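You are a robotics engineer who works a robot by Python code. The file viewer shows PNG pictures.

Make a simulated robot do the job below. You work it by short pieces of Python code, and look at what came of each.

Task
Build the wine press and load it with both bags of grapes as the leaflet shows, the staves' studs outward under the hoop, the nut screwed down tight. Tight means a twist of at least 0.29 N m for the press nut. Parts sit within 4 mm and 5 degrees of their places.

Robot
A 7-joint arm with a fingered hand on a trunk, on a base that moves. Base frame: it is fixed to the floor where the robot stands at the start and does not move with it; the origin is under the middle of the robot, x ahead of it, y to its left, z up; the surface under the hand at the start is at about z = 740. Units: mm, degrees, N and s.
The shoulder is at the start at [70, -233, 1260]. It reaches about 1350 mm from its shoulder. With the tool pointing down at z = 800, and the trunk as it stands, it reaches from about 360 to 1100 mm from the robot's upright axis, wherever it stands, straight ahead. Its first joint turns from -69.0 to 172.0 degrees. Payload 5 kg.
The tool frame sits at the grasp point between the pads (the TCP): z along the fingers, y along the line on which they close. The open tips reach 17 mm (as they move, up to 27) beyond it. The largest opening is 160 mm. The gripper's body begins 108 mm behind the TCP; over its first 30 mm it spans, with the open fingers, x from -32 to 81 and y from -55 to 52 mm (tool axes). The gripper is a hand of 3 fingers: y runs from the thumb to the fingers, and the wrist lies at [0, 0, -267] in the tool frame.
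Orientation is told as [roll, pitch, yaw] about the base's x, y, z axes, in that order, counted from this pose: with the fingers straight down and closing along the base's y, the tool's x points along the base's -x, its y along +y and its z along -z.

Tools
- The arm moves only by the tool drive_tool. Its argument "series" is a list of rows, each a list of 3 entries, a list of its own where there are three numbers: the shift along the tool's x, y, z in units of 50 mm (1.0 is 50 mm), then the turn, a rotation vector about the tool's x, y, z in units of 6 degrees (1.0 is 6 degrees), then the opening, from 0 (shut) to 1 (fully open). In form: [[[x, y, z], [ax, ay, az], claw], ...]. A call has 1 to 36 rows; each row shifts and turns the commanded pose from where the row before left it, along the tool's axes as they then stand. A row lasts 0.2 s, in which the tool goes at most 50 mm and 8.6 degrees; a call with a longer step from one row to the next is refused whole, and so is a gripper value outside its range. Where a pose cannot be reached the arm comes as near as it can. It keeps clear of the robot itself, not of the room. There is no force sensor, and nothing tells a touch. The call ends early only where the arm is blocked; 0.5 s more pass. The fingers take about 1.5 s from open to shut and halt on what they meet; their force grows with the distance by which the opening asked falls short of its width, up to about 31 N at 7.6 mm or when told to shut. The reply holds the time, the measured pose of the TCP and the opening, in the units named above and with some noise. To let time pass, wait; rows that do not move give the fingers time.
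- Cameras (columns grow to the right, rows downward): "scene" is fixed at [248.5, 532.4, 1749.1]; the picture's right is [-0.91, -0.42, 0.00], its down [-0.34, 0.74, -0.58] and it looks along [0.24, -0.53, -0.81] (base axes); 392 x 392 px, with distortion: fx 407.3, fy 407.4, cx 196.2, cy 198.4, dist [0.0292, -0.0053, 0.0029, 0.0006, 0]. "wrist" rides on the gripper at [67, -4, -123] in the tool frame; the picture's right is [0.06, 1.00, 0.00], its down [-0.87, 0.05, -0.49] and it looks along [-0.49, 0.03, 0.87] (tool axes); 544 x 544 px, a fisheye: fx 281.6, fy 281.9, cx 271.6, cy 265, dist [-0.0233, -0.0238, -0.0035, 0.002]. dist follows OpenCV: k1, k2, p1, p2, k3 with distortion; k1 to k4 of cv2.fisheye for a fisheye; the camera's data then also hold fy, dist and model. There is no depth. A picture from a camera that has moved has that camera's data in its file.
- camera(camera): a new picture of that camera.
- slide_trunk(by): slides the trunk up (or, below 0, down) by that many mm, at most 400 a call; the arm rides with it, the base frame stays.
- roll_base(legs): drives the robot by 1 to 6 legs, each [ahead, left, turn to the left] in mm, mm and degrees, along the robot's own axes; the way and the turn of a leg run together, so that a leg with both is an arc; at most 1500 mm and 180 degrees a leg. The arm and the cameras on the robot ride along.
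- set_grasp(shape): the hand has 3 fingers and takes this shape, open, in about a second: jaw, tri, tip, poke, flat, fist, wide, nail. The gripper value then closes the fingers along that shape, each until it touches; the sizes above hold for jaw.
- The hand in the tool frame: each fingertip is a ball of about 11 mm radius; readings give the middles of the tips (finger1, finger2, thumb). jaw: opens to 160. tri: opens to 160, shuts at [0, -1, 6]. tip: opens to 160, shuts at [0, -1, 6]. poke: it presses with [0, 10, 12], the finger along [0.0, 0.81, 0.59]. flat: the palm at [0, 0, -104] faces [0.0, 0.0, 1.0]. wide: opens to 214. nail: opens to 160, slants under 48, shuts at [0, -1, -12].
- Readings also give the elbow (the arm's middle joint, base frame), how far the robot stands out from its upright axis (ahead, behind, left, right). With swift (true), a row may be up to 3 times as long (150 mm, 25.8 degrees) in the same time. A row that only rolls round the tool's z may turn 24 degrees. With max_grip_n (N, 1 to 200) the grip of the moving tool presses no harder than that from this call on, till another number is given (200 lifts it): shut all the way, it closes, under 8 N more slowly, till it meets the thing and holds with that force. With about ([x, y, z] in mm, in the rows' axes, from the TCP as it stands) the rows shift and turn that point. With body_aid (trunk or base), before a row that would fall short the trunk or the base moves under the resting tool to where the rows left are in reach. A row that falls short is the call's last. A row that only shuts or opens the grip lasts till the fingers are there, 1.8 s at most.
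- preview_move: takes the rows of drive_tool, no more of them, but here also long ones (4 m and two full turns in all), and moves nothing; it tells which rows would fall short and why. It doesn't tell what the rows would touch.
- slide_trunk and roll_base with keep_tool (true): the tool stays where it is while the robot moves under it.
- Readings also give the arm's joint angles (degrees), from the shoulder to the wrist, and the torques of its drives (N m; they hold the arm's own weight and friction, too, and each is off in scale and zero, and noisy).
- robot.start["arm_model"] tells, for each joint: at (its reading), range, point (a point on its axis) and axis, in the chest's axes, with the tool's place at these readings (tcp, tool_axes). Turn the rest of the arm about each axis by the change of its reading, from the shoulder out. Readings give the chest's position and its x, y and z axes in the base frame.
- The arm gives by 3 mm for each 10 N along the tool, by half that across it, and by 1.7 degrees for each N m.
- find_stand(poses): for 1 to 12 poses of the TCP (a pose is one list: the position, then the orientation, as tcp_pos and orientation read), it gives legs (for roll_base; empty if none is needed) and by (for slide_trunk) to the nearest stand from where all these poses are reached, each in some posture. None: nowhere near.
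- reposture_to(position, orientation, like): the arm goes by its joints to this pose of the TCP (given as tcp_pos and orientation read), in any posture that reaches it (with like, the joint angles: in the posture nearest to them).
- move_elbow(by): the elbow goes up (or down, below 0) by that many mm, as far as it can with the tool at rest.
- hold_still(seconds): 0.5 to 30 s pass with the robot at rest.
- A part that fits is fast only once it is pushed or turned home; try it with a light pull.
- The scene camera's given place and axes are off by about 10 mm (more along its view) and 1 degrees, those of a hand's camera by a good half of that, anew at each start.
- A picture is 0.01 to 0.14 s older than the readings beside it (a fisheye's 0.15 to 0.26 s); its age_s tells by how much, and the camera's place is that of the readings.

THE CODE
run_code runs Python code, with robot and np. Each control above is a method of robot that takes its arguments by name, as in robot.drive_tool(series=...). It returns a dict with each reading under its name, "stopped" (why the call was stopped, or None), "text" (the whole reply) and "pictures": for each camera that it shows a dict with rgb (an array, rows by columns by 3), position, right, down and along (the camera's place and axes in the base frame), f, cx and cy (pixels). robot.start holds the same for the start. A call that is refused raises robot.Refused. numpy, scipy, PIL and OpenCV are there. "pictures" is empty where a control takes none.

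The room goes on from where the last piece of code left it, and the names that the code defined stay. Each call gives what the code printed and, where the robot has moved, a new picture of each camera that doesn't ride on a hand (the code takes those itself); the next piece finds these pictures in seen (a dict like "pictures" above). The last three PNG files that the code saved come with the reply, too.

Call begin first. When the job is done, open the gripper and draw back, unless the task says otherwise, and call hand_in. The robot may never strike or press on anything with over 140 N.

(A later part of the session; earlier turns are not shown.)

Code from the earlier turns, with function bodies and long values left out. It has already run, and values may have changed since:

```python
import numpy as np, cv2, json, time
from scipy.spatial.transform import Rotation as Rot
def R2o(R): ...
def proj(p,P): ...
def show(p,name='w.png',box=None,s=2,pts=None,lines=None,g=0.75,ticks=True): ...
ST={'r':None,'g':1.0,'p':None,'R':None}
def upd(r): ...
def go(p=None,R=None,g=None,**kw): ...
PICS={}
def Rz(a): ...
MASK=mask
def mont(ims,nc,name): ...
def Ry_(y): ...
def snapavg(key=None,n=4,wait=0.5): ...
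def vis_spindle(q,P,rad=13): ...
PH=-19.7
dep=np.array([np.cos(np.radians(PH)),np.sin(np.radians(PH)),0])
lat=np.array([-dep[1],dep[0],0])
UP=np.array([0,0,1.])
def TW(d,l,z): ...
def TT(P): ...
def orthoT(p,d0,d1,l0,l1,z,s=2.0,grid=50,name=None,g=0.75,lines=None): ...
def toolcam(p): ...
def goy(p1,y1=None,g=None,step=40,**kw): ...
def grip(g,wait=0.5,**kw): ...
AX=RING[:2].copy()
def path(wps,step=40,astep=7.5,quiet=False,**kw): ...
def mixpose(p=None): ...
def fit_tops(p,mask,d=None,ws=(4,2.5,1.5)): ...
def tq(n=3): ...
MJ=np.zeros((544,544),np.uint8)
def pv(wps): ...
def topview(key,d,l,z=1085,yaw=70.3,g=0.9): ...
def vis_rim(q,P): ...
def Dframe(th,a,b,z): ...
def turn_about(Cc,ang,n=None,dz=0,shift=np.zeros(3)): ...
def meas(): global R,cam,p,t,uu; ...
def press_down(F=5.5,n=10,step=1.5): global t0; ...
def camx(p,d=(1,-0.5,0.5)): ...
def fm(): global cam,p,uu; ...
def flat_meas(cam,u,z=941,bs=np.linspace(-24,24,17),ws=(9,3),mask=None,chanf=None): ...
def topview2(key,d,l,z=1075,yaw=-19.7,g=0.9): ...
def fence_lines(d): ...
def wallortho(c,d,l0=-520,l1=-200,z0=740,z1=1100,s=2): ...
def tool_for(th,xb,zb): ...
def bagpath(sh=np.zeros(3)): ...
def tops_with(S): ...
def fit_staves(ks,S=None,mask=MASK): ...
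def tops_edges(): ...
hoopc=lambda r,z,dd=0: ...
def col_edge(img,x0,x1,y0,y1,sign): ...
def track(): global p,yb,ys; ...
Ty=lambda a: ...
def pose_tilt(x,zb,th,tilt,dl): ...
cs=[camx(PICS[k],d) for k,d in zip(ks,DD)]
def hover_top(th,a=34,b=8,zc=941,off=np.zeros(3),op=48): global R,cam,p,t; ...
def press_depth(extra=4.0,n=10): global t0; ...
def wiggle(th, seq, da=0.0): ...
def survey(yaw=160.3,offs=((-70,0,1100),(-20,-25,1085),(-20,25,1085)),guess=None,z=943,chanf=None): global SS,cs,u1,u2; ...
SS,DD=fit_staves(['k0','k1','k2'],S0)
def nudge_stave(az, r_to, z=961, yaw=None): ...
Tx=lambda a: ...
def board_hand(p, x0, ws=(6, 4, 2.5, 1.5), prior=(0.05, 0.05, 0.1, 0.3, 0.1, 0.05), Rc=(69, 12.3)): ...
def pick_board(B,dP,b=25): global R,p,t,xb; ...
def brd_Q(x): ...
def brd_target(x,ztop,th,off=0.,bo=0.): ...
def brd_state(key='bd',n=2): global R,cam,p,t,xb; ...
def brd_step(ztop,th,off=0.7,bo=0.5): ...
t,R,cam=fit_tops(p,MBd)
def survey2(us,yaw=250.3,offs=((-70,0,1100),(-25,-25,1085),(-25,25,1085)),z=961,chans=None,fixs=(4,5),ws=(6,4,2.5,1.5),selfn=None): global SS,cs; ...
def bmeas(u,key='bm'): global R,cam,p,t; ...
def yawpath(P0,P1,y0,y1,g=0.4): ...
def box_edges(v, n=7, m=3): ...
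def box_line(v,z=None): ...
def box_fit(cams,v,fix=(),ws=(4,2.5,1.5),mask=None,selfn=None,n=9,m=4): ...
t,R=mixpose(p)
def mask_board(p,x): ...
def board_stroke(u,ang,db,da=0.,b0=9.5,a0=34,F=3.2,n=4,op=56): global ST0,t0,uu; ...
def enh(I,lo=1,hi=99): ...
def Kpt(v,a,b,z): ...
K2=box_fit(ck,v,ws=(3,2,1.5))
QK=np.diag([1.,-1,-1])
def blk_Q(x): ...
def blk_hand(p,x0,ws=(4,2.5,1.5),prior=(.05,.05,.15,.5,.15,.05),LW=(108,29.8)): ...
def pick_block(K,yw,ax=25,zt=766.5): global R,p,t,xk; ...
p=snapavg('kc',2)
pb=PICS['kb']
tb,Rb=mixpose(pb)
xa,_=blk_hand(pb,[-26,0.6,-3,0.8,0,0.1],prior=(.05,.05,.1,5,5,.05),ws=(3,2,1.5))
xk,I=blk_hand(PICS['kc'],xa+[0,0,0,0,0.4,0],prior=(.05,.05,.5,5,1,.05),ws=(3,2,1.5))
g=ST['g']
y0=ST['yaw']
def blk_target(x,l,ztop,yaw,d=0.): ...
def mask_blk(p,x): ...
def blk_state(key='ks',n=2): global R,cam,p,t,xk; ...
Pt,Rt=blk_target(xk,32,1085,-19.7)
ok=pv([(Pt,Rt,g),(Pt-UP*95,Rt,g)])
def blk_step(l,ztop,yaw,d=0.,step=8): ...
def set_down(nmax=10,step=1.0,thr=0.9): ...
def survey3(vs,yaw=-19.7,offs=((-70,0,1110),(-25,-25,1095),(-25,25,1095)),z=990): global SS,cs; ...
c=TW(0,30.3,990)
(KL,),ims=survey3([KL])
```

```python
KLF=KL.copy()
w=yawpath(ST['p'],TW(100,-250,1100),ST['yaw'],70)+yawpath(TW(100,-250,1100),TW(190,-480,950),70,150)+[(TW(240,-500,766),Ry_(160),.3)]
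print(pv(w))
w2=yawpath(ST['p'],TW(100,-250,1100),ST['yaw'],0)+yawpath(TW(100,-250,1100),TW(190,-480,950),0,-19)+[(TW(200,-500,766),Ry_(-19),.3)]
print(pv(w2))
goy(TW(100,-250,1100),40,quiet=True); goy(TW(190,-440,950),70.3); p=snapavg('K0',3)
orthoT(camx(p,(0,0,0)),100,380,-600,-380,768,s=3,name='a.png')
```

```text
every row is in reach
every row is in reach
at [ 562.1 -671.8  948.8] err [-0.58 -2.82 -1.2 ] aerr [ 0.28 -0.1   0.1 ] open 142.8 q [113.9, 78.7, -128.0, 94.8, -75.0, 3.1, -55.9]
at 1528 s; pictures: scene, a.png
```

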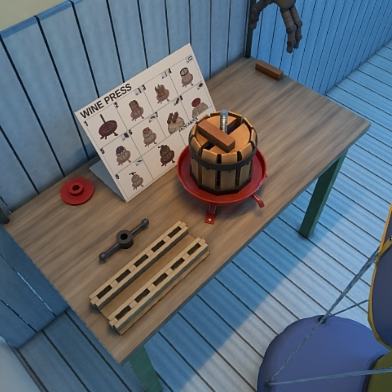

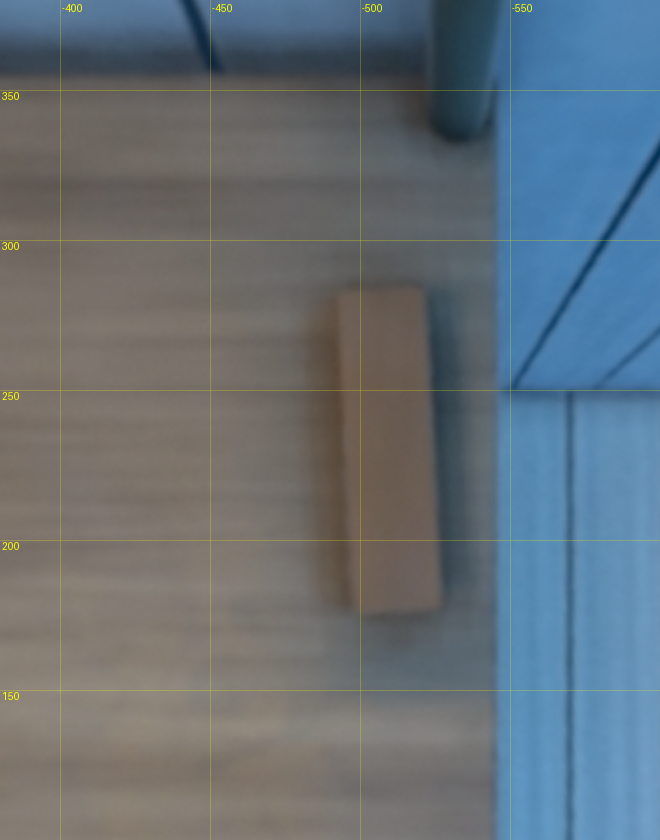

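```python
c=TW(229.5,-510,768); K1=np.array([c[0],c[1],768.2,PH+2.7,108,29.5])
goy(Kpt(K1,-35,0,880),K1[3],g=0.6); snapavg('K1',3,wait=1)
K1=box_fit([camx(PICS[k],(0,0,0)) for k in ('K0','K1')],K1,fix=(2,),ws=(4,2.5,1.5))
def pick_block(K,yw,ax=26,zt=767.5):
    global xk,p,t,R
    Rg=Ry_(yw)@Tx(-1.0); Pg=np.array([K[0],K[1],zt])+Ry_(yw)@[ax,0,0]
    goy(Pg+UP*50,yw,g=44/160,quiet=True); grip(44/160)
    p=snapavg('t',2); t,R=mixpose(p); dP=t-ST['p']
    Kn=box_fit([camx(p,(0,0,0))],K,fix=(2,4,5),mask=MJ); Pg=np.array([Kn[0],Kn[1],zt])+Ry_(yw)@[ax,0,0]
    go(Pg+UP*30-dP,Rg,step=10,quiet=True); go(Pg-dP,Rg,step=8,quiet=True)
    p=snapavg('ka',2); t,R=mixpose(p); print(t-Pg)
    xe=np.r_[R.T@(Kn[:3]-t),1,0,0]; print('expected',xe)
    xk,I=blk_hand(p,xe,prior=(.05,.05,.1,5,5,.05))
    grip(32/160); grip(20/160)
    p=snapavg('kb',2); xk,I1=blk_hand(p,xk,prior=(.05,.05,.1,5,5,.05))
    go(ST['p']+UP*30,step=5,quiet=True)
    p=snapavg('kc',2); xk,I2=blk_hand(p,xk,prior=(.1,.05,.5,5,.3,.05)); print(ST['r']['opening'])
    mont([I,I1,I2],3,'a.png')
pick_block(K1,K1[3])
```

```text
at [ 544.6 -740.3  880.1] err [ 1.8  -2.34  0.1 ] aerr [ 0.1  -0.35 -0.3 ] open 94.5 q [104.3, 80.2, -124.7, 87.1, -69.2, 3.1, 23.4]
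box [ 230.11 -509.63  768.2 ] th 3.01 L,W [106.71  29.56] med 0.21 [26, 24]
open 43.0 [[14.7, 31.7, 6.1], [-15.1, 32.8, 6.1], [-0.3, -34.7, 4.6]] None
box [ 230.28 -510.39  768.2 ] th 3.13 L,W [106.72  29.56] med 0.21 [26]
[0.28 0.4  0.58]
expected [-25.85  -0.53  -0.08   1.     0.     0.  ]
block [-26.38   0.56   0.49   1.     0.     0.14] n 34 med 0.2
open 33.1 [[16.4, 26.2, 5.9], [-15.0, 27.3, 6.0], [0.7, -27.7, 4.8]] None
open 25.8 [[14.8, 22.6, 6.3], [-14.9, 23.2, 5.8], [-0.3, -23.4, 4.3]] None
block [-26.48   1.13  -0.07   1.     0.     0.1 ] n 34 med 0.18
block [-26.82   1.     0.33   1.01  -0.29   0.29] n 33 med 0.21
25.5
at 1544 s; pictures: scene, a.png
```

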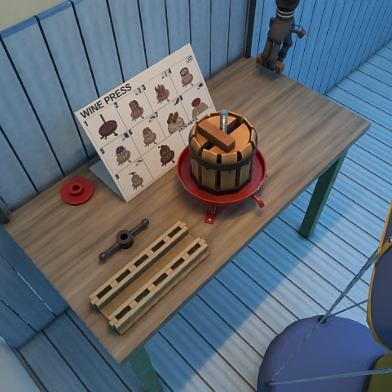

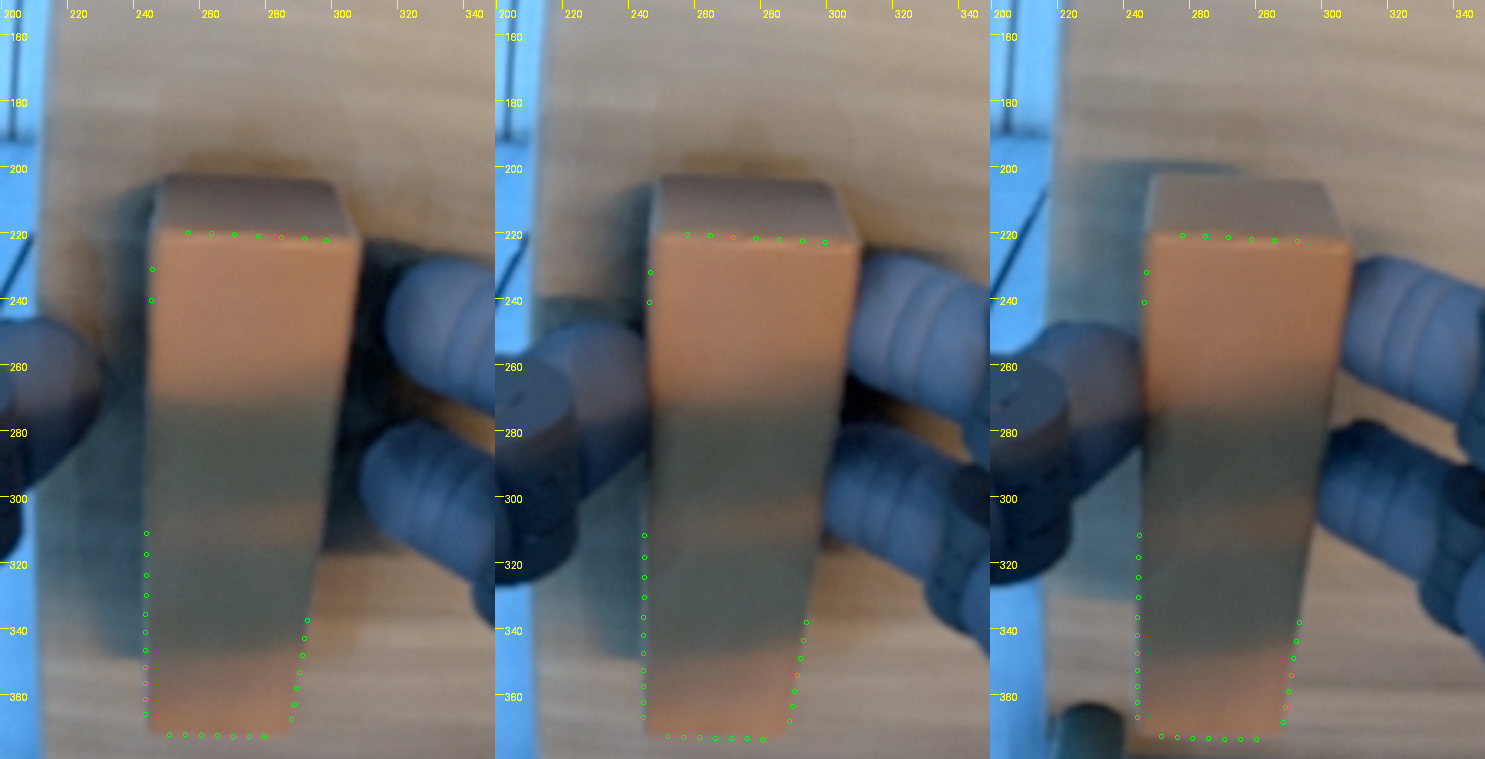

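```python
g=ST['g']; y0=ST['yaw']; z=ST['p'][2]
goy(TW(150,-380,z+10),y0,step=15)
p=snapavg('t',2); x1,I=blk_hand(p,xk,prior=(.1,.05,.5,5,.3,.05)); print(ST['r']['opening'])
if abs(x1[2]-xk[2])<1.5 and abs(x1[4]-xk[4])<2:
    Pt,Rt=blk_target(x1,-32,1085,160.3)
    w=yawpath(ST['p'],TW(100,-330,900),y0,100,g)+yawpath(TW(100,-330,900),TW(60,-200,1085),100,160.3,g)+[(Pt,Rt,g),(Pt-UP*95,Rt,g)]
    ok=pv(w); print(ok)
    if ok.startswith('every'):
        goy(TW(100,-330,900),100,step=20); goy(TW(60,-220,1085),160.3,step=20)
        p=snapavg('t',2); xk,I=blk_hand(p,x1,prior=(.1,.05,.5,5,.3,.05))
        go(Pt,Rt,step=20); blk_state()
```

```text
at [ 547.1 -601.7  809.3] err [ 1.86 -2.7   0.64] aerr [ 0.13 -0.25  0.1 ] open 25.5 q [88.9, 75.9, -115.5, 98.2, -63.5, -4.3, 37.4]
block [-26.65   0.97   0.62   1.    -0.34   0.2 ] n 34 med 0.17
25.5
every row is in reach
at [ 517.3 -538.3  899.9] err [ 2.27 -3.23 -0.1 ] aerr [-0.03 -0.41 -0.2 ] open 25.5 q [90.9, 79.1, -109.2, 110.4, -72.4, -6.6, -70.0]
at [ 516.  -418.3 1082.4] err [ 1.55 -0.27 -2.6 ] aerr [-0.22 -0.03 -0.5 ] open 24.8 q [122.2, 71.4, -121.7, 124.7, -83.9, 7.0, -109.6]
block [-27.79   0.4    0.18   1.01   1.47  -0.03] n 29 med 0.11
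at [ 547.7 -228.6 1083.8] err [ 0.92  0.18 -1.97] aerr [ 0.27 -0.16 -0.1 ] open 24.5 q [120.4, 49.8, -121.4, 128.1, -73.4, 9.8, -86.4]
block [-27.18   0.03  -0.13   1.     1.49  -0.18] n 27 med 0.19
tops d [-0.83 -0.36 -0.46] 45 0.14
TCP [  26.8   -31.65 1082.59] centre [  -0.38  -31.71 1082.48] yaw 0.26 normal [-1.97 -0.38] 24.4
tips [array([  42.4,  -53.5, 1077.2]), array([  11.5,  -54.3, 1076.9]), array([  26.6,   -7.9, 1076.7])] [26.44, -10.47, 20.77, -0.06, -0.26, 0.48, -0.5]
at 1558 s; pictures: scene, a.png
```

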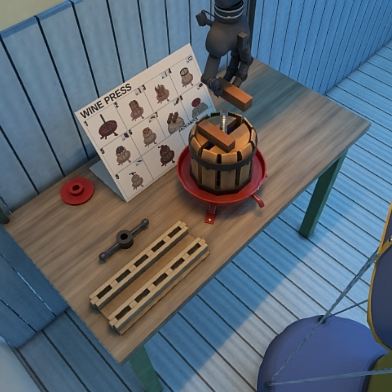

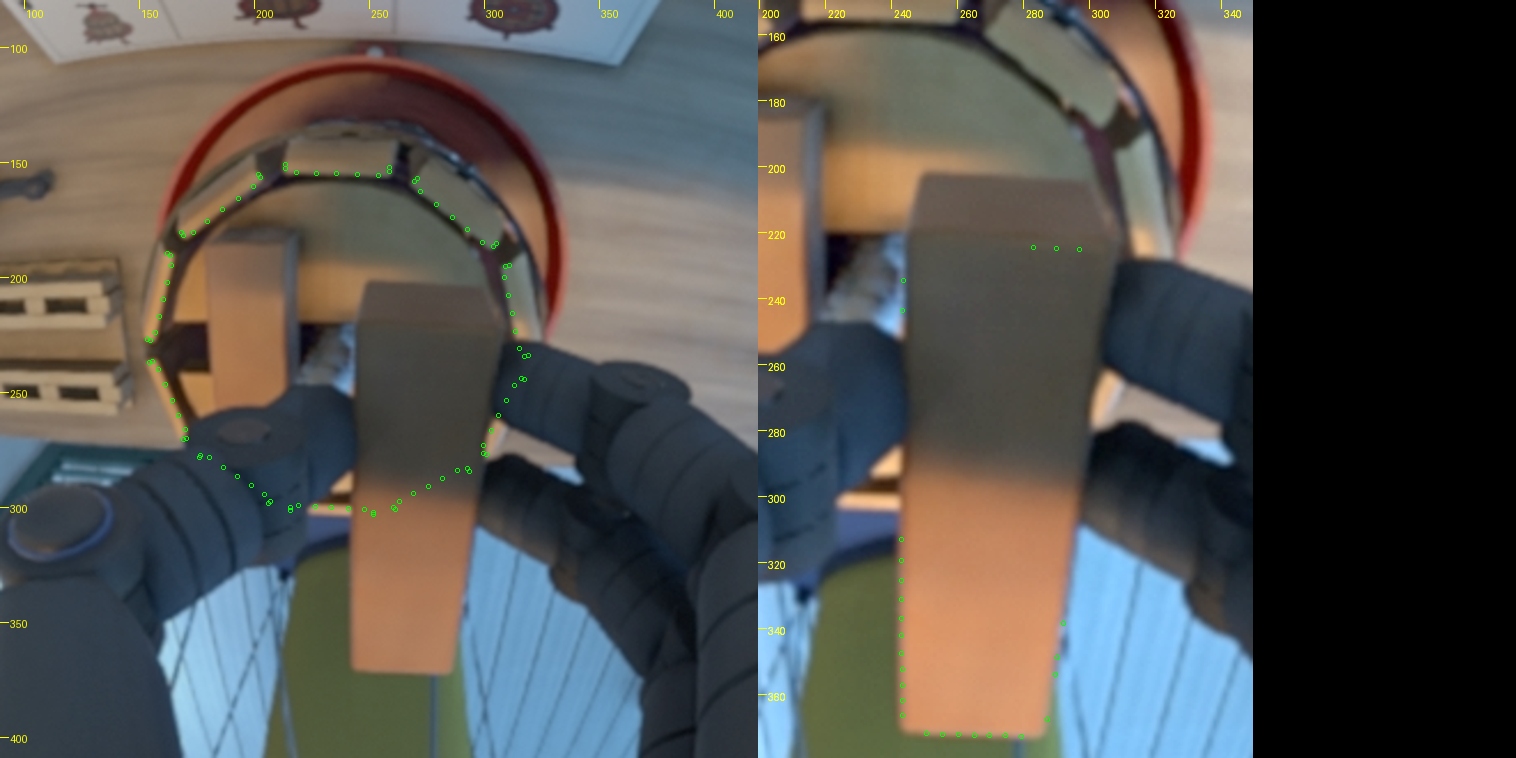

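```python
xk=np.array([-26.8,0.15,0.3,1.0,0.3,0.0]); xk_fix=xk.copy()
def blk_state(key='ks',n=2):
    global p,t,R,cam,xk
    p=snapavg(key,n); x1,I2=blk_hand(p,xk_fix,prior=(3,.05,3,5,3,.05),ws=(3,2,1.5)); xk=x1; t,R,cam=fit_tops(p,mask_blk(p,xk)); Qw=R@blk_Q(xk)
    print('TCP',TT(t),'centre',TT(t+R@xk[:3]),'yaw',round((np.degrees(np.arctan2(Qw[1,0],Qw[0,0]))-PH+90)%180-90,2),'normal',(Qw[:,2]@np.c_[dep,lat])*57.3,ST['r']['opening'])
    print('tips',[TT(t+R@np.array(q)).round(1) for q in ST['r']['fingertips']],ST['r']['joint torques'])
    mont([show(cam,None,box=(90,80,420,410),s=2.3,pts=tops_edges()[0],lines=[box_line(KLF)]),I2],2,'a.png')
blk_step(-31,1025,160.3,d=-0.7,step=12)
blk_step(-30.2,1004,160.3,d=-0.7)
blk_step(-30.2,995,160.3,d=-0.7,step=4)
```

```text
block [-26.71  -0.13   0.38   1.     0.39  -0.17] n 25 med 0.25
tops d [-0.75 -0.33  0.  ] 35 0.17
TCP [  26.71  -32.77 1026.98] centre [   0.    -32.7  1026.73] yaw 0.29 normal [-0.09  0.22] 24.4
tips [array([  42.2,  -54.7, 1021.6]), array([  11.6,  -55.2, 1021.7]), array([  26.4,   -9.1, 1020.9])] [26.92, -8.77, 20.75, 1.31, -0.37, 0.52, -0.5]
block [-26.71  -0.15   0.4    1.     0.4    0.32] n 26 med 0.21
tops d [-1.03  0.92 -0.04] 30 0.15
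TCP [  26.6   -29.02 1004.61] centre [  -0.12  -28.7  1004.26] yaw -0.71 normal [-0.3  -0.02] 24.4
tips [array([ 41.9, -51. , 999.2]), array([ 11.3, -51.3, 999.2]), array([ 26.5,  -5.3, 998.6])] [27.36, -7.52, 20.88, 1.38, -0.37, 0.51, -0.5]
block [-26.7   -0.24   0.42   1.     0.42  -0.11] n 24 med 0.17
tops d [-0.72 -0.04 -0.55] 28 0.25
TCP [ 25.93 -29.61 995.71] centre [ -0.77 -29.57 995.42] yaw 0.51 normal [-0.12  0.12] 24.3
tips [array([ 41.6, -51.4, 990.3]), array([ 11. , -52.1, 990.4]), array([ 25.5,  -5.9, 989.6])] [27.28, -7.45, 20.61, 1.41, -0.31, 0.5, -0.51]
at 1563 s; pictures: scene, a.png
```

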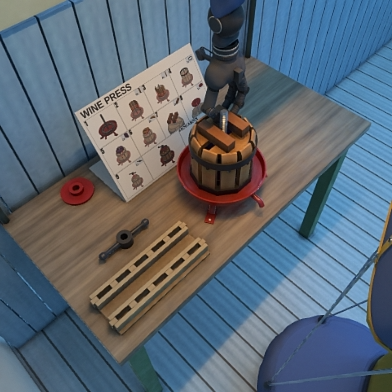

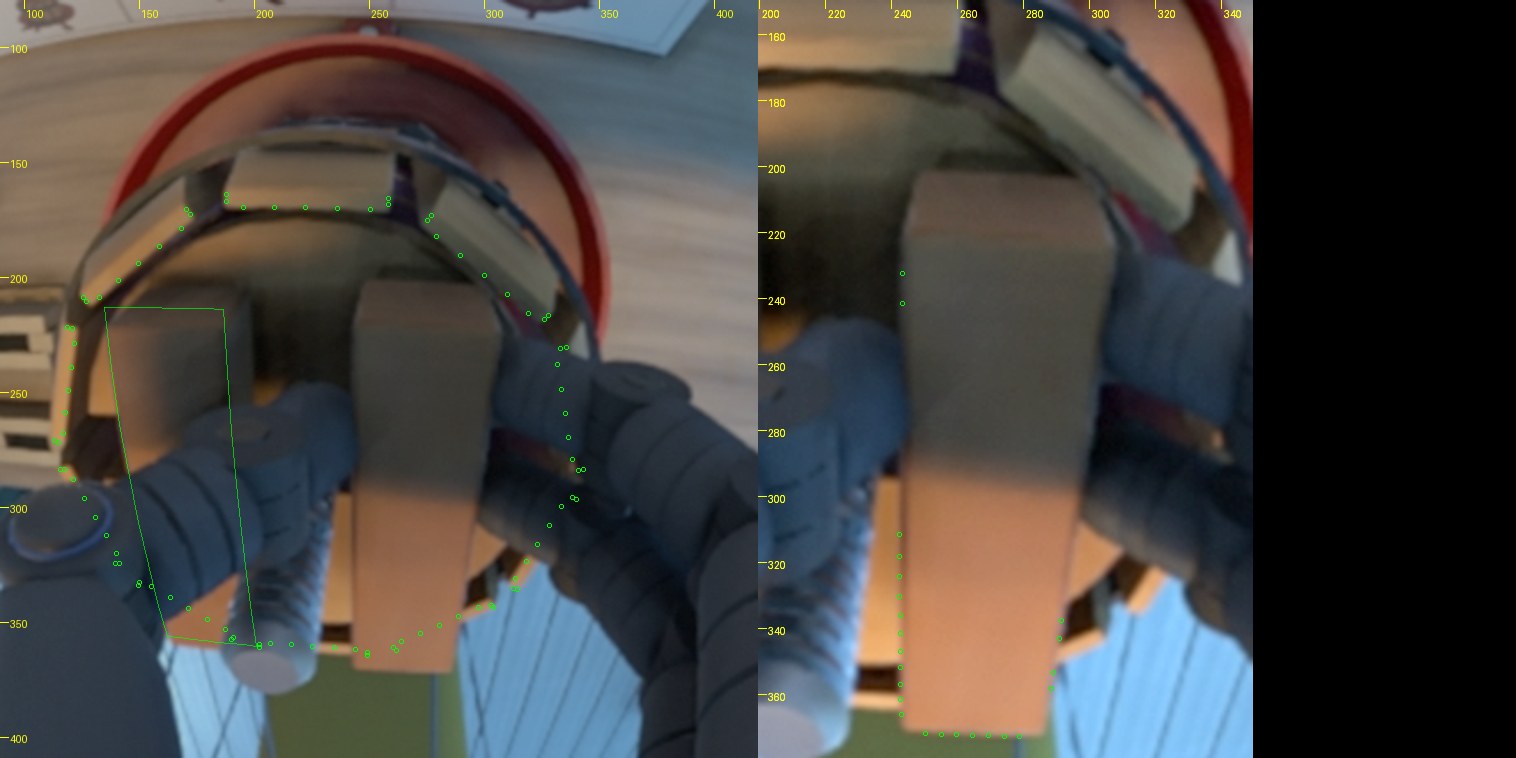

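```python
go(ST['p']-UP*3-lat*0.6,quiet=True)
set_down(7)
blk_state()
grip(29/160); go(ST['p']-lat*1.0,g=33/160,quiet=True); upd(robot.hold_still(seconds=0.7)); print(ST['r']['opening'])
go(ST['p']+UP*15,step=3,quiet=True); go(ST['p']+UP*90,step=20,quiet=True)
c=TW(0,-30.3,988); KR=np.array([c[0],c[1],988,PH,107,29]); KL=KLF.copy(); KL[4:]=[107,29]
(KL,KR),ims=survey3([KL,KR],yaw=160.3,z=988); mont(ims,3,'b.png')
```

```text
down 2.0 [-0.89 -0.12 -1.08  0.02  0.06  0.02 -0.02]
block [-26.84  -0.33   0.29   1.     0.31  -0.47] n 19 med 0.13
tops d [-0.26  0.77  0.06] 29 0.15
TCP [ 26.07 -30.17 991.87] centre [ -0.77 -30.   991.61] yaw 0.81 normal [-0.21  0.25] 24.6
tips [array([ 41.3, -52.7, 986.8]), array([ 11.1, -52.7, 986.6]), array([ 25.7,  -6.5, 985.7])] [26.21, -7.54, 18.84, 1.67, -0.11, 0.47, -0.49]
open 30.3 [[15.0, 25.2, 4.7], [-15.6, 25.4, 6.7], [0.2, -26.7, 5.8]] None
33.2
az [72, 36, 0, -36, -72, -108, -144, -180, 144, 108]
dr [-0.2 -0.2 -0.1  0.7 -0.5 -0.9 -1.4 -1.2 -0.7 -0.3]
dt [-0.4 -0.1 -0.1 -0.   0.5  0.8 -0.  -0.6 -0.4 -0.8]
[[ 2.1  0.1 -1.5]
 [ 1.2 -0.3 -2. ]
 [ 1.  -0.5 -0.8]] 0.12
box [ -2.99  28.54 994.08] th 1.1 L,W [107.  29.] med 0.34 [20, 23, 20]
box [  1.81 -30.99 996.14] th -0.64 L,W [107.  29.] med 0.4 [23, 17, 25]
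at 1578 s; pictures: scene, a.png, b.png
```

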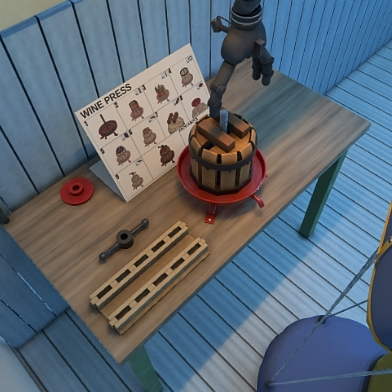

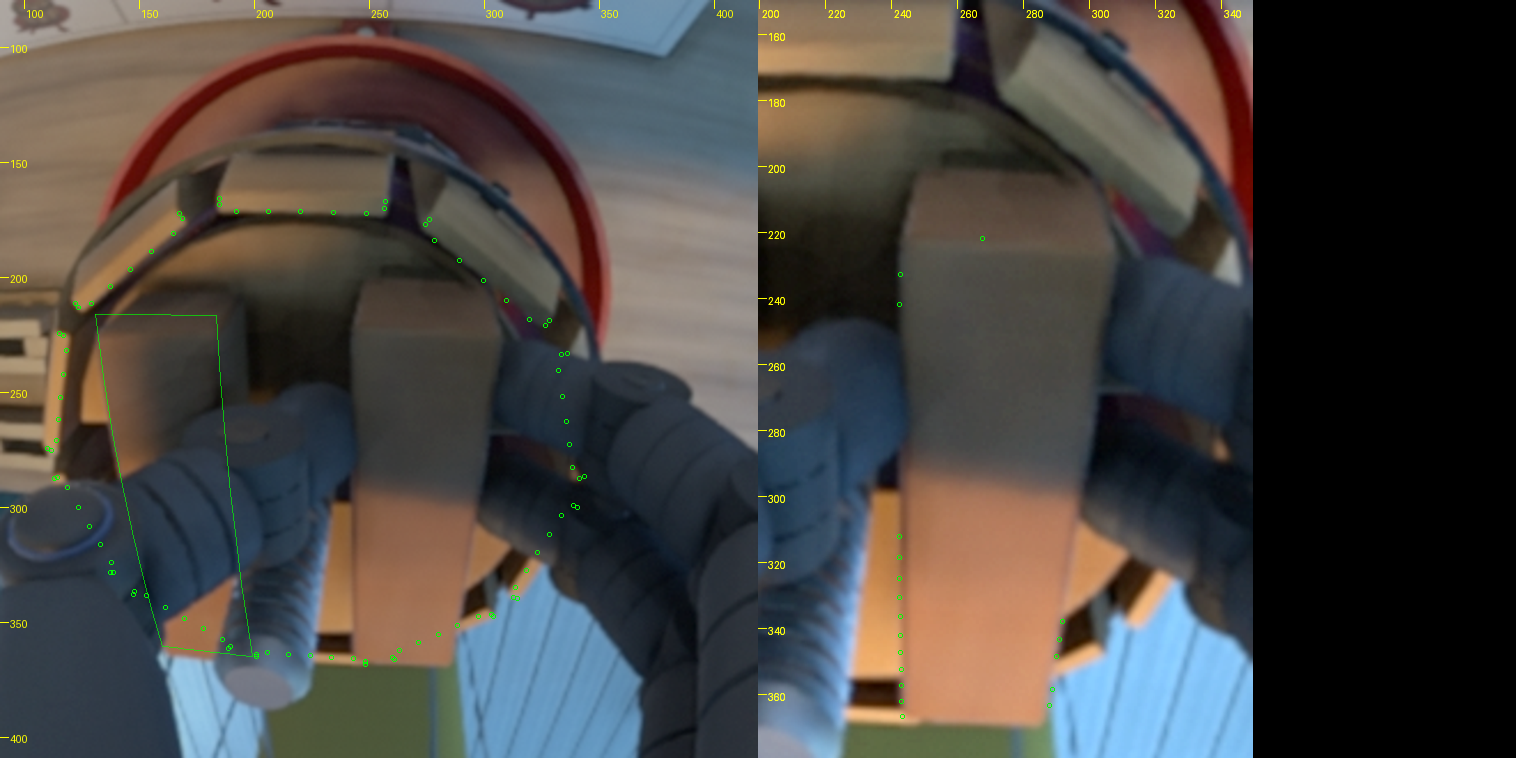

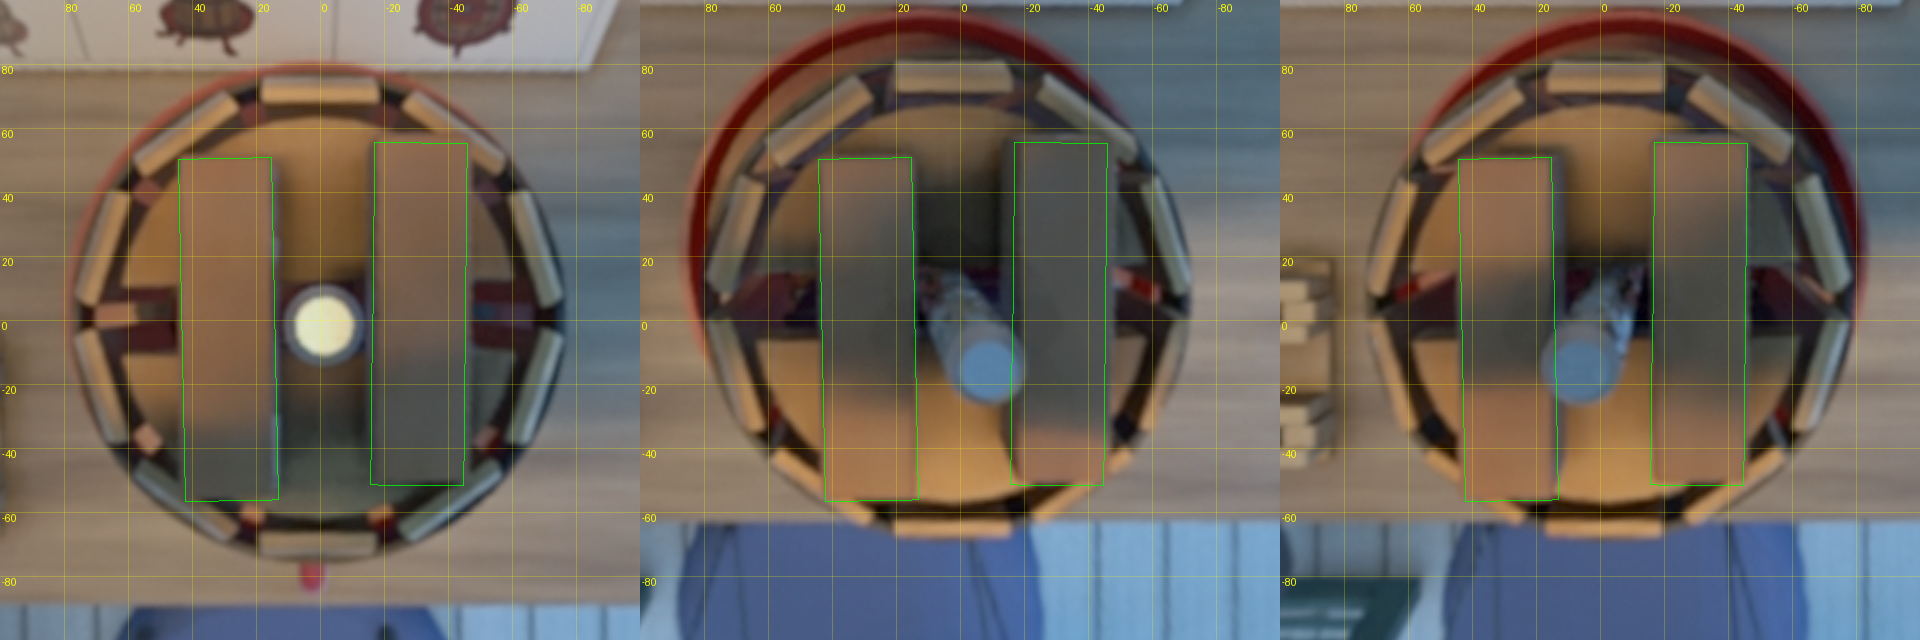

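```python
CAMT=np.array([72.7,-5.5,-124])
def side_pose(az,r,z,tilt=35):
    # camera at table azimuth az, radius r, height z, looking at the press
    A=PH+az; yw=A-180; Rn=Ry_(yw)@Ty(-tilt); return np.array([AX[0],AX[1],z])+Rz(A)@[r,0,0]-Rn@CAMT,Rn,yw
for az in (-90,180):
    P,Rn,yw=side_pose(az,270,1030); print(az,TT(P),yw,Rn[:,2])
P,Rn,yw=side_pose(-90,270,1030)
print(pv([(P+UP*160,Ry_(70.3),.9),(P+UP*160,Rn,.9),(P,Rn,.9)]))
```

```text
-90 [  -5.5  -139.32  970.12] -289.7 [ 0.19  0.54 -0.82]
180 [-139.32    5.5   970.12] -19.69999999999999 [ 0.54 -0.19 -0.82]
every row is in reach
at 1578 s; pictures: scene
```

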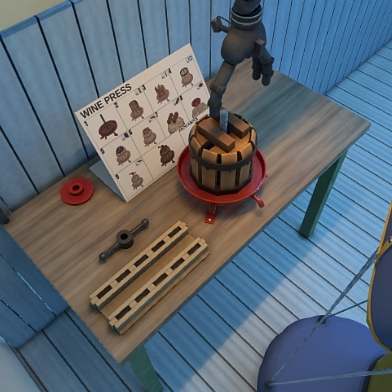

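```python
def side_view(az,key,r=255,z=1025,tilt=35):
    P,Rn,yw=side_pose(az,r,z,tilt); yw=(yw+85)%360-85
    H=P.copy(); H[2]=1110
    ok=pv(yawpath(ST['p'],H,ST['yaw'],yw,.9)+[(H,Rn,.9),(P,Rn,.9)])
    if not ok.startswith('every'): print(ok); return None
    goy(H,yw,g=0.9,quiet=True); go(H,Rn,quiet=True); go(P,Rn,step=25,quiet=True); p=snapavg(key,4,wait=0.8)
    go(H,Rn,step=30,quiet=True); go(H,Ry_(yw),quiet=True); return camx(p,(0,0,0))
def around(q,P,w=70,h=45,s=6,lines=None):
    u=proj(q,np.array(P)[None])[0]; return show(q,None,box=(int(u[0]-w),int(u[1]-h),int(u[0]+w),int(u[1]+h)),s=s,lines=lines).rotate(180)
qa=side_view(-90,'sv0'); qb=side_view(180,'sv1')
KL[2]=989; KR[2]=989
mont([around(q,TW(0,0,985),w=130,h=70,s=5,lines=[box_line(KL),box_line(KR)]) for q in (qa,qb) if q is not None],1,'a.png')
```

```text
would fall short: row 2, 3, 4 (row 2: joint 3, 4 at its end (1 is at the shoulder); short by 14.0 mm and 7.0 degrees; the last pose is in reach with the trunk moved by 150.0 mm; with body_aid the robot looks for a place from which the rows are in reach)
at 1587 s; pictures: scene, a.png
```

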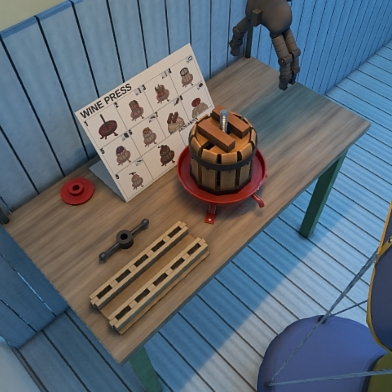

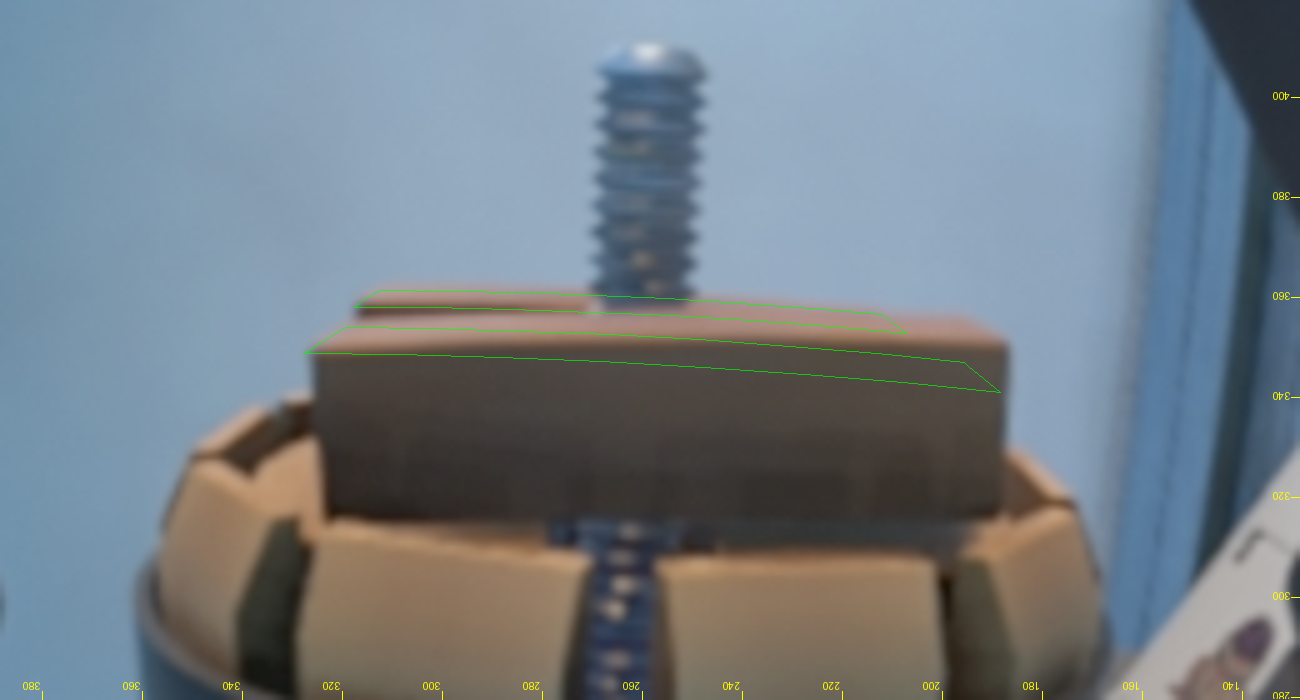

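```python
def nudge(dirv,start,end,z,mask=None):
    # finger1's surface goes from table point start to end (d,l), leading along dirv (table frame), ball centre at height z
    e=dirv[0]*dep+dirv[1]*lat; e/=np.linalg.norm(e); yw=(np.degrees(np.arctan2(e[1],e[0]))-180+85)%360-85; Rn=Ry_(yw); f1=np.array([15,5,5.5])
    Pn=lambda q,zz: TW(q[0],q[1],zz)-e*11-Rn@f1
    back=np.array(start)-np.array(dirv)*5
    H=Pn(back,1085); ok=pv(yawpath(ST['p'],H,ST['yaw'],yw,.9)+[(Pn(back,z),Rn,.1)])
    if not ok.startswith('every'): print(ok); return None
    goy(H-e*45,yw,g=0.9,quiet=True); p=snapavg('n0',3,wait=0.8); t,R,cam=fit_tops(p,MASK); dP=t-ST['p']; dv=t-mixpose(p)[0]
    goy(H,yw,g=8/160,quiet=True); grip(8/160,wait=0.5); f1=np.array(ST['r']['fingertips'][0]); f1[0]=15
    go(Pn(back,z)-dP,step=20,quiet=True)
    ts=[mixpose(snapavg('n1',1))[0]+dv for i in range(3)]; dP=np.mean(ts,0)-ST['p']; t0=tq(1)
    I0=show(camx(PICS['n1'],dv),None,box=(170,100,380,340),s=2.8,pts=tops_edges()[0])
    go(Pn(start,z)-dP,step=2,quiet=True); go(Pn(end,z)-dP,step=1.0,quiet=True); print((tq(1)-t0).round(2))
    ts=[mixpose(snapavg('n2',1))[0]+dv for i in range(2)]; t=np.mean(ts,0); p=PICS['n2']
    print('tip surface',TT(t+Rn@f1+e*11))
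    I=show(camx(p,dv),None,box=(170,100,380,340),s=2.8,pts=tops_edges()[0])
    go(Pn(back,z)-dP,step=4,quiet=True); go(Pn(back,1085)-dP,step=25,quiet=True); return [I0,I]
Is=nudge((-1,0),(56,-31.5),(53.3,-30.2),984.5)
qa=side_view(-90,'sv0')
mont(Is,2,'a.png'); around(qa,TW(0,0,985),w=130,h=70,s=5,lines=[box_line(KL),box_line(KR)]).save('b.png')
```

```text
tops d [-1.33  1.2  -2.48] 80 0.12
open 10.4 [[14.5, 14.1, 6.2], [-14.8, 14.9, 6.6], [0.2, -19.3, 5.0]] None
[-0.42 -0.12  0.2   0.2  -0.1   0.04  0.03]
tip surface [ 55.23 -30.14 984.99]
at 1615 s; pictures: scene, a.png, b.png
```

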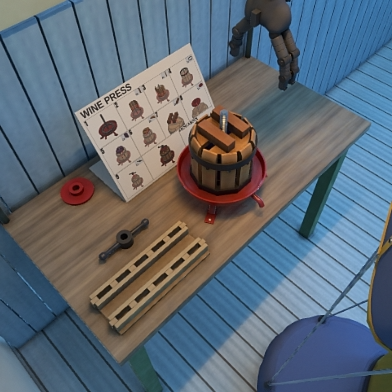

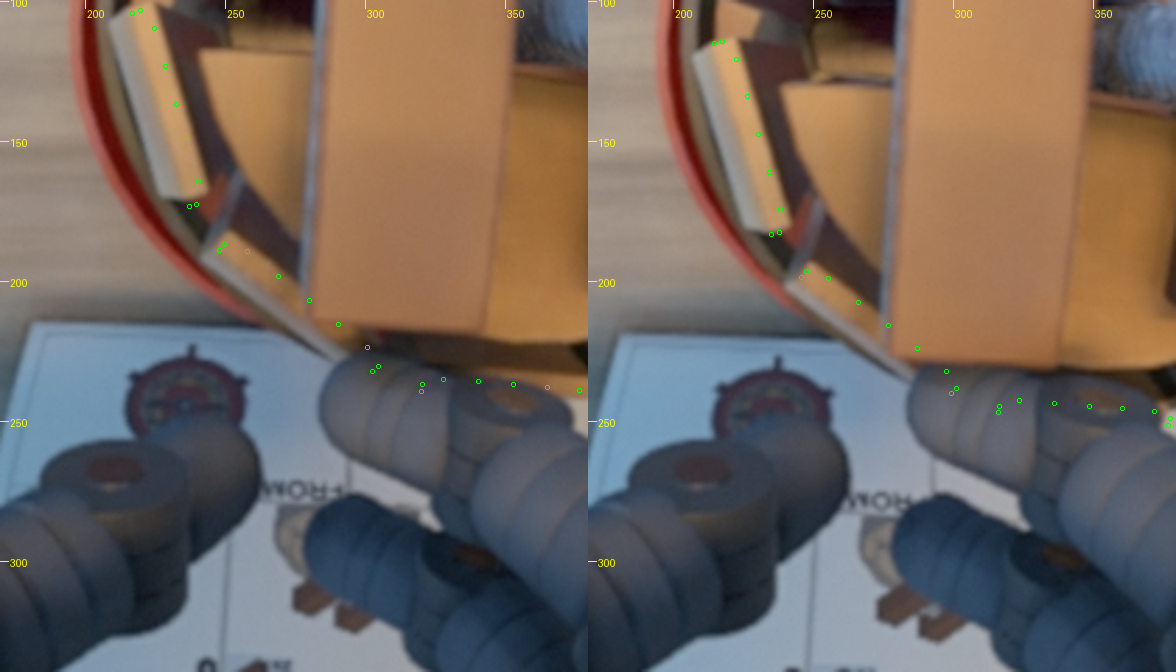

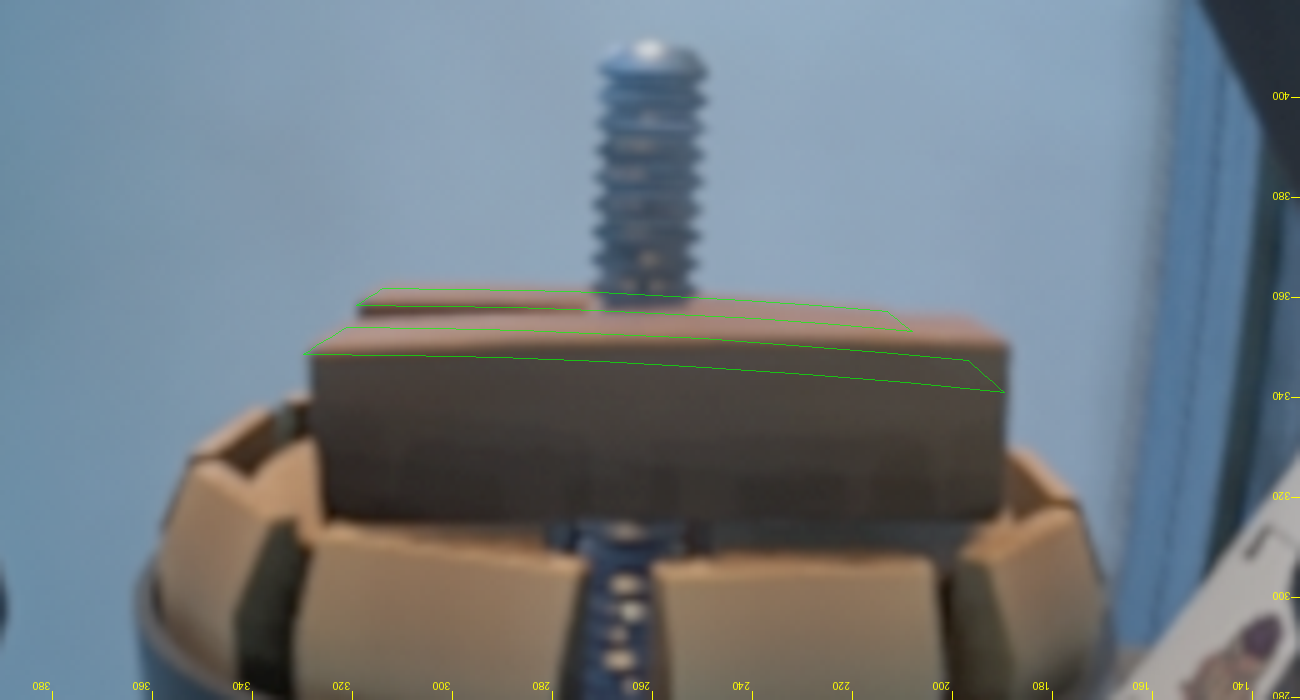

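```python
def nudge_begin(dirv,start,z):
    global NG
    e=dirv[0]*dep+dirv[1]*lat; e/=np.linalg.norm(e); yw=(np.degrees(np.arctan2(e[1],e[0]))-180+85)%360-85; Rn=Ry_(yw); f1=np.array([15,14.1,6.2])
    Pn=lambda q,zz: TW(q[0],q[1],zz)-e*11-Rn@f1
    back=np.array(start)-np.array(dirv)*5
    H=Pn(back,1085); ok=pv(yawpath(ST['p'],H,ST['yaw'],yw,.9)+[(Pn(back,z),Rn,.1)])
    if not ok.startswith('every'): print(ok); return None
    goy(H,yw,g=8/160,quiet=True); grip(8/160,wait=0.5)
    p=snapavg('n0',3); t,R,cam=fit_tops(p,MN); dP=t-ST['p']
    go(Pn(back,z)-dP,step=20,quiet=True)
    p=snapavg('n1',3); t,R,cam=fit_tops(p,MN); dP=t-ST['p']
    go(Pn(start,z)-dP,step=2,quiet=True); NG=dict(e=e,f1=f1,Rn=Rn); return True
def nudge_look():
    global p,t,R,cam
    p=snapavg('n2',3); t,R,cam=fit_tops(p,MN); print('tip surface',TT(t+R@NG['f1']+NG['e']*11))
    return show(cam,None,box=(190,90,400,270),s=2.8,pts=tops_edges()[0])
def nudge_end():
    go(ST['p']-NG['e']*6,step=3,quiet=True); go(ST['p']+UP*100,step=25,quiet=True)
MN=MASK.copy()
cv2.fillPoly(MN,[np.array([(70,300),(175,255),(245,240),(285,222),(400,225),(490,300),(490,500),(70,500)])],0)
MN[:235,272:356]=0
nudge_begin((-1,0),(55.5,-31),984.5)
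ims=[nudge_look()]
for i in range(3):
    go(ST['p']-dep*1.0+lat*0.5,quiet=True); ims.append(nudge_look())
mont(ims,2,'a.png')
```

```text
open 7.2 [[14.8, 13.9, 6.5], [-15.2, 14.8, 6.9], [0.3, -16.1, 5.5]] None
tops d [-0.42  0.48 -1.42] 58 0.09
tops d [-0.55 -0.19  0.55] 42 0.17
tops d [-0.72  0.46 -0.4 ] 44 0.13
tip surface [ 55.94 -30.49 984.65]
tops d [-0.48  1.23 -0.35] 45 0.17
tip surface [ 54.08 -30.22 984.59]
tops d [-0.61  0.9  -0.77] 45 0.13
tip surface [ 54.14 -30.14 984.64]
tops d [-1.39  0.66  0.31] 44 0.16
tip surface [ 52.73 -28.73 984.53]
at 1626 s; pictures: scene, a.png
```

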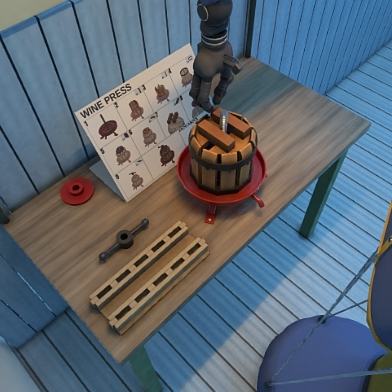

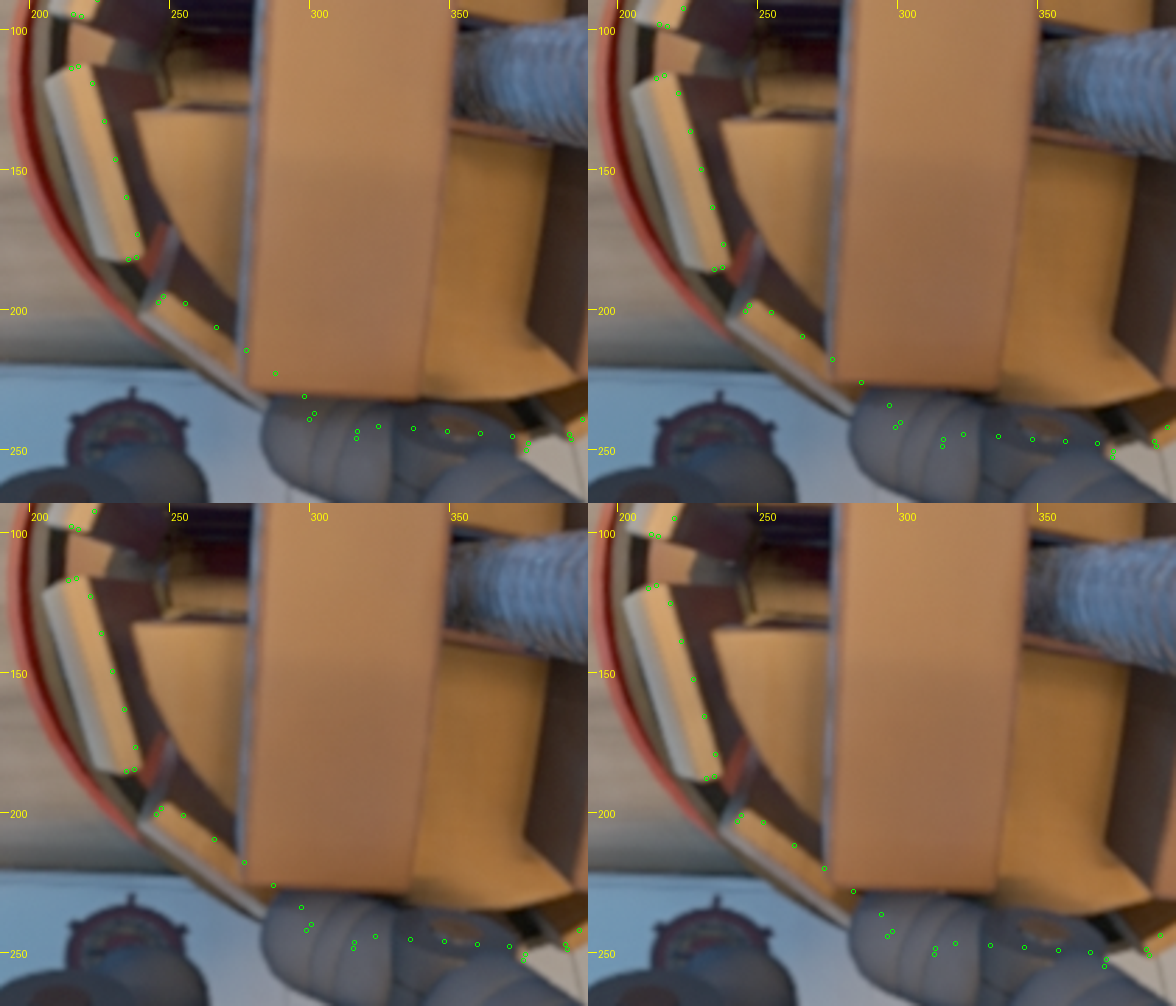

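```python
nudge_end()
qa=side_view(-90,'sv0')
KR[:2]=TW(0,-30.3,0)[:2]; KR[3]=PH
around(qa,TW(0,0,985),w=130,h=70,s=5,lines=[box_line(KL),box_line(KR)]).save('a.png')
def survey3(vs,yaw=-19.7,offs=((-70,0,1110),(-45,-25,1105),(-45,25,1105)),z=989,fix=(2,5)):
    global SS,cs
    ks=[]
    for i,(x,y,zz) in enumerate(offs):
        P=np.array([AX[0],AX[1],0])+Ry_(yaw)@[x,y,0]; P[2]=zz
        goy(P,yaw,g=0.9,quiet=True); snapavg(f'k{i}',3,wait=0.8); ks.append(f'k{i}')
    S_,DD=fit_staves(ks,SS); cs=[camx(PICS[k],d) for k,d in zip(ks,DD)]
    vs=[box_fit(cs,v,fix=fix,selfn=vis_spindle,ws=(4,2.5,1.5)) for v in vs]
    return vs,[orthoT(c,-100,100,-100,100,z,s=3.2,grid=20,lines=[[TT(q) for q in box_line(v)] for v in vs]) for c in cs]
(KL,KR),ims=survey3([KL,KR],yaw=70.3); mont(ims,3,'b.png')
```

```text
az [72, 36, 0, -36, -72, -108, -144, -180, 144, 108]
dr [-0.9 -0.8 -0.5 -0.3 -0.3 -0.2 -0.5 -0.6 -0.7 -0.8]
dt [-0.  -0.4 -0.6 -0.6 -0.3  0.1  0.1  0.2  0.7 -0.1]
[[ 0.4 -1.6 -1.6]
 [ 0.7 -1.  -1.9]
 [ 0.4 -1.1 -1. ]] 0.12
box [ -1.81  29.29 989.  ] th 0.3 L,W [106.86  29.  ] med 0.27 [23, 24, 21]
box [ -0.15 -31.44 989.  ] th 1.65 L,W [108.65  29.  ] med 0.25 [22, 21, 22]
at 1644 s; pictures: scene, a.png, b.png
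```

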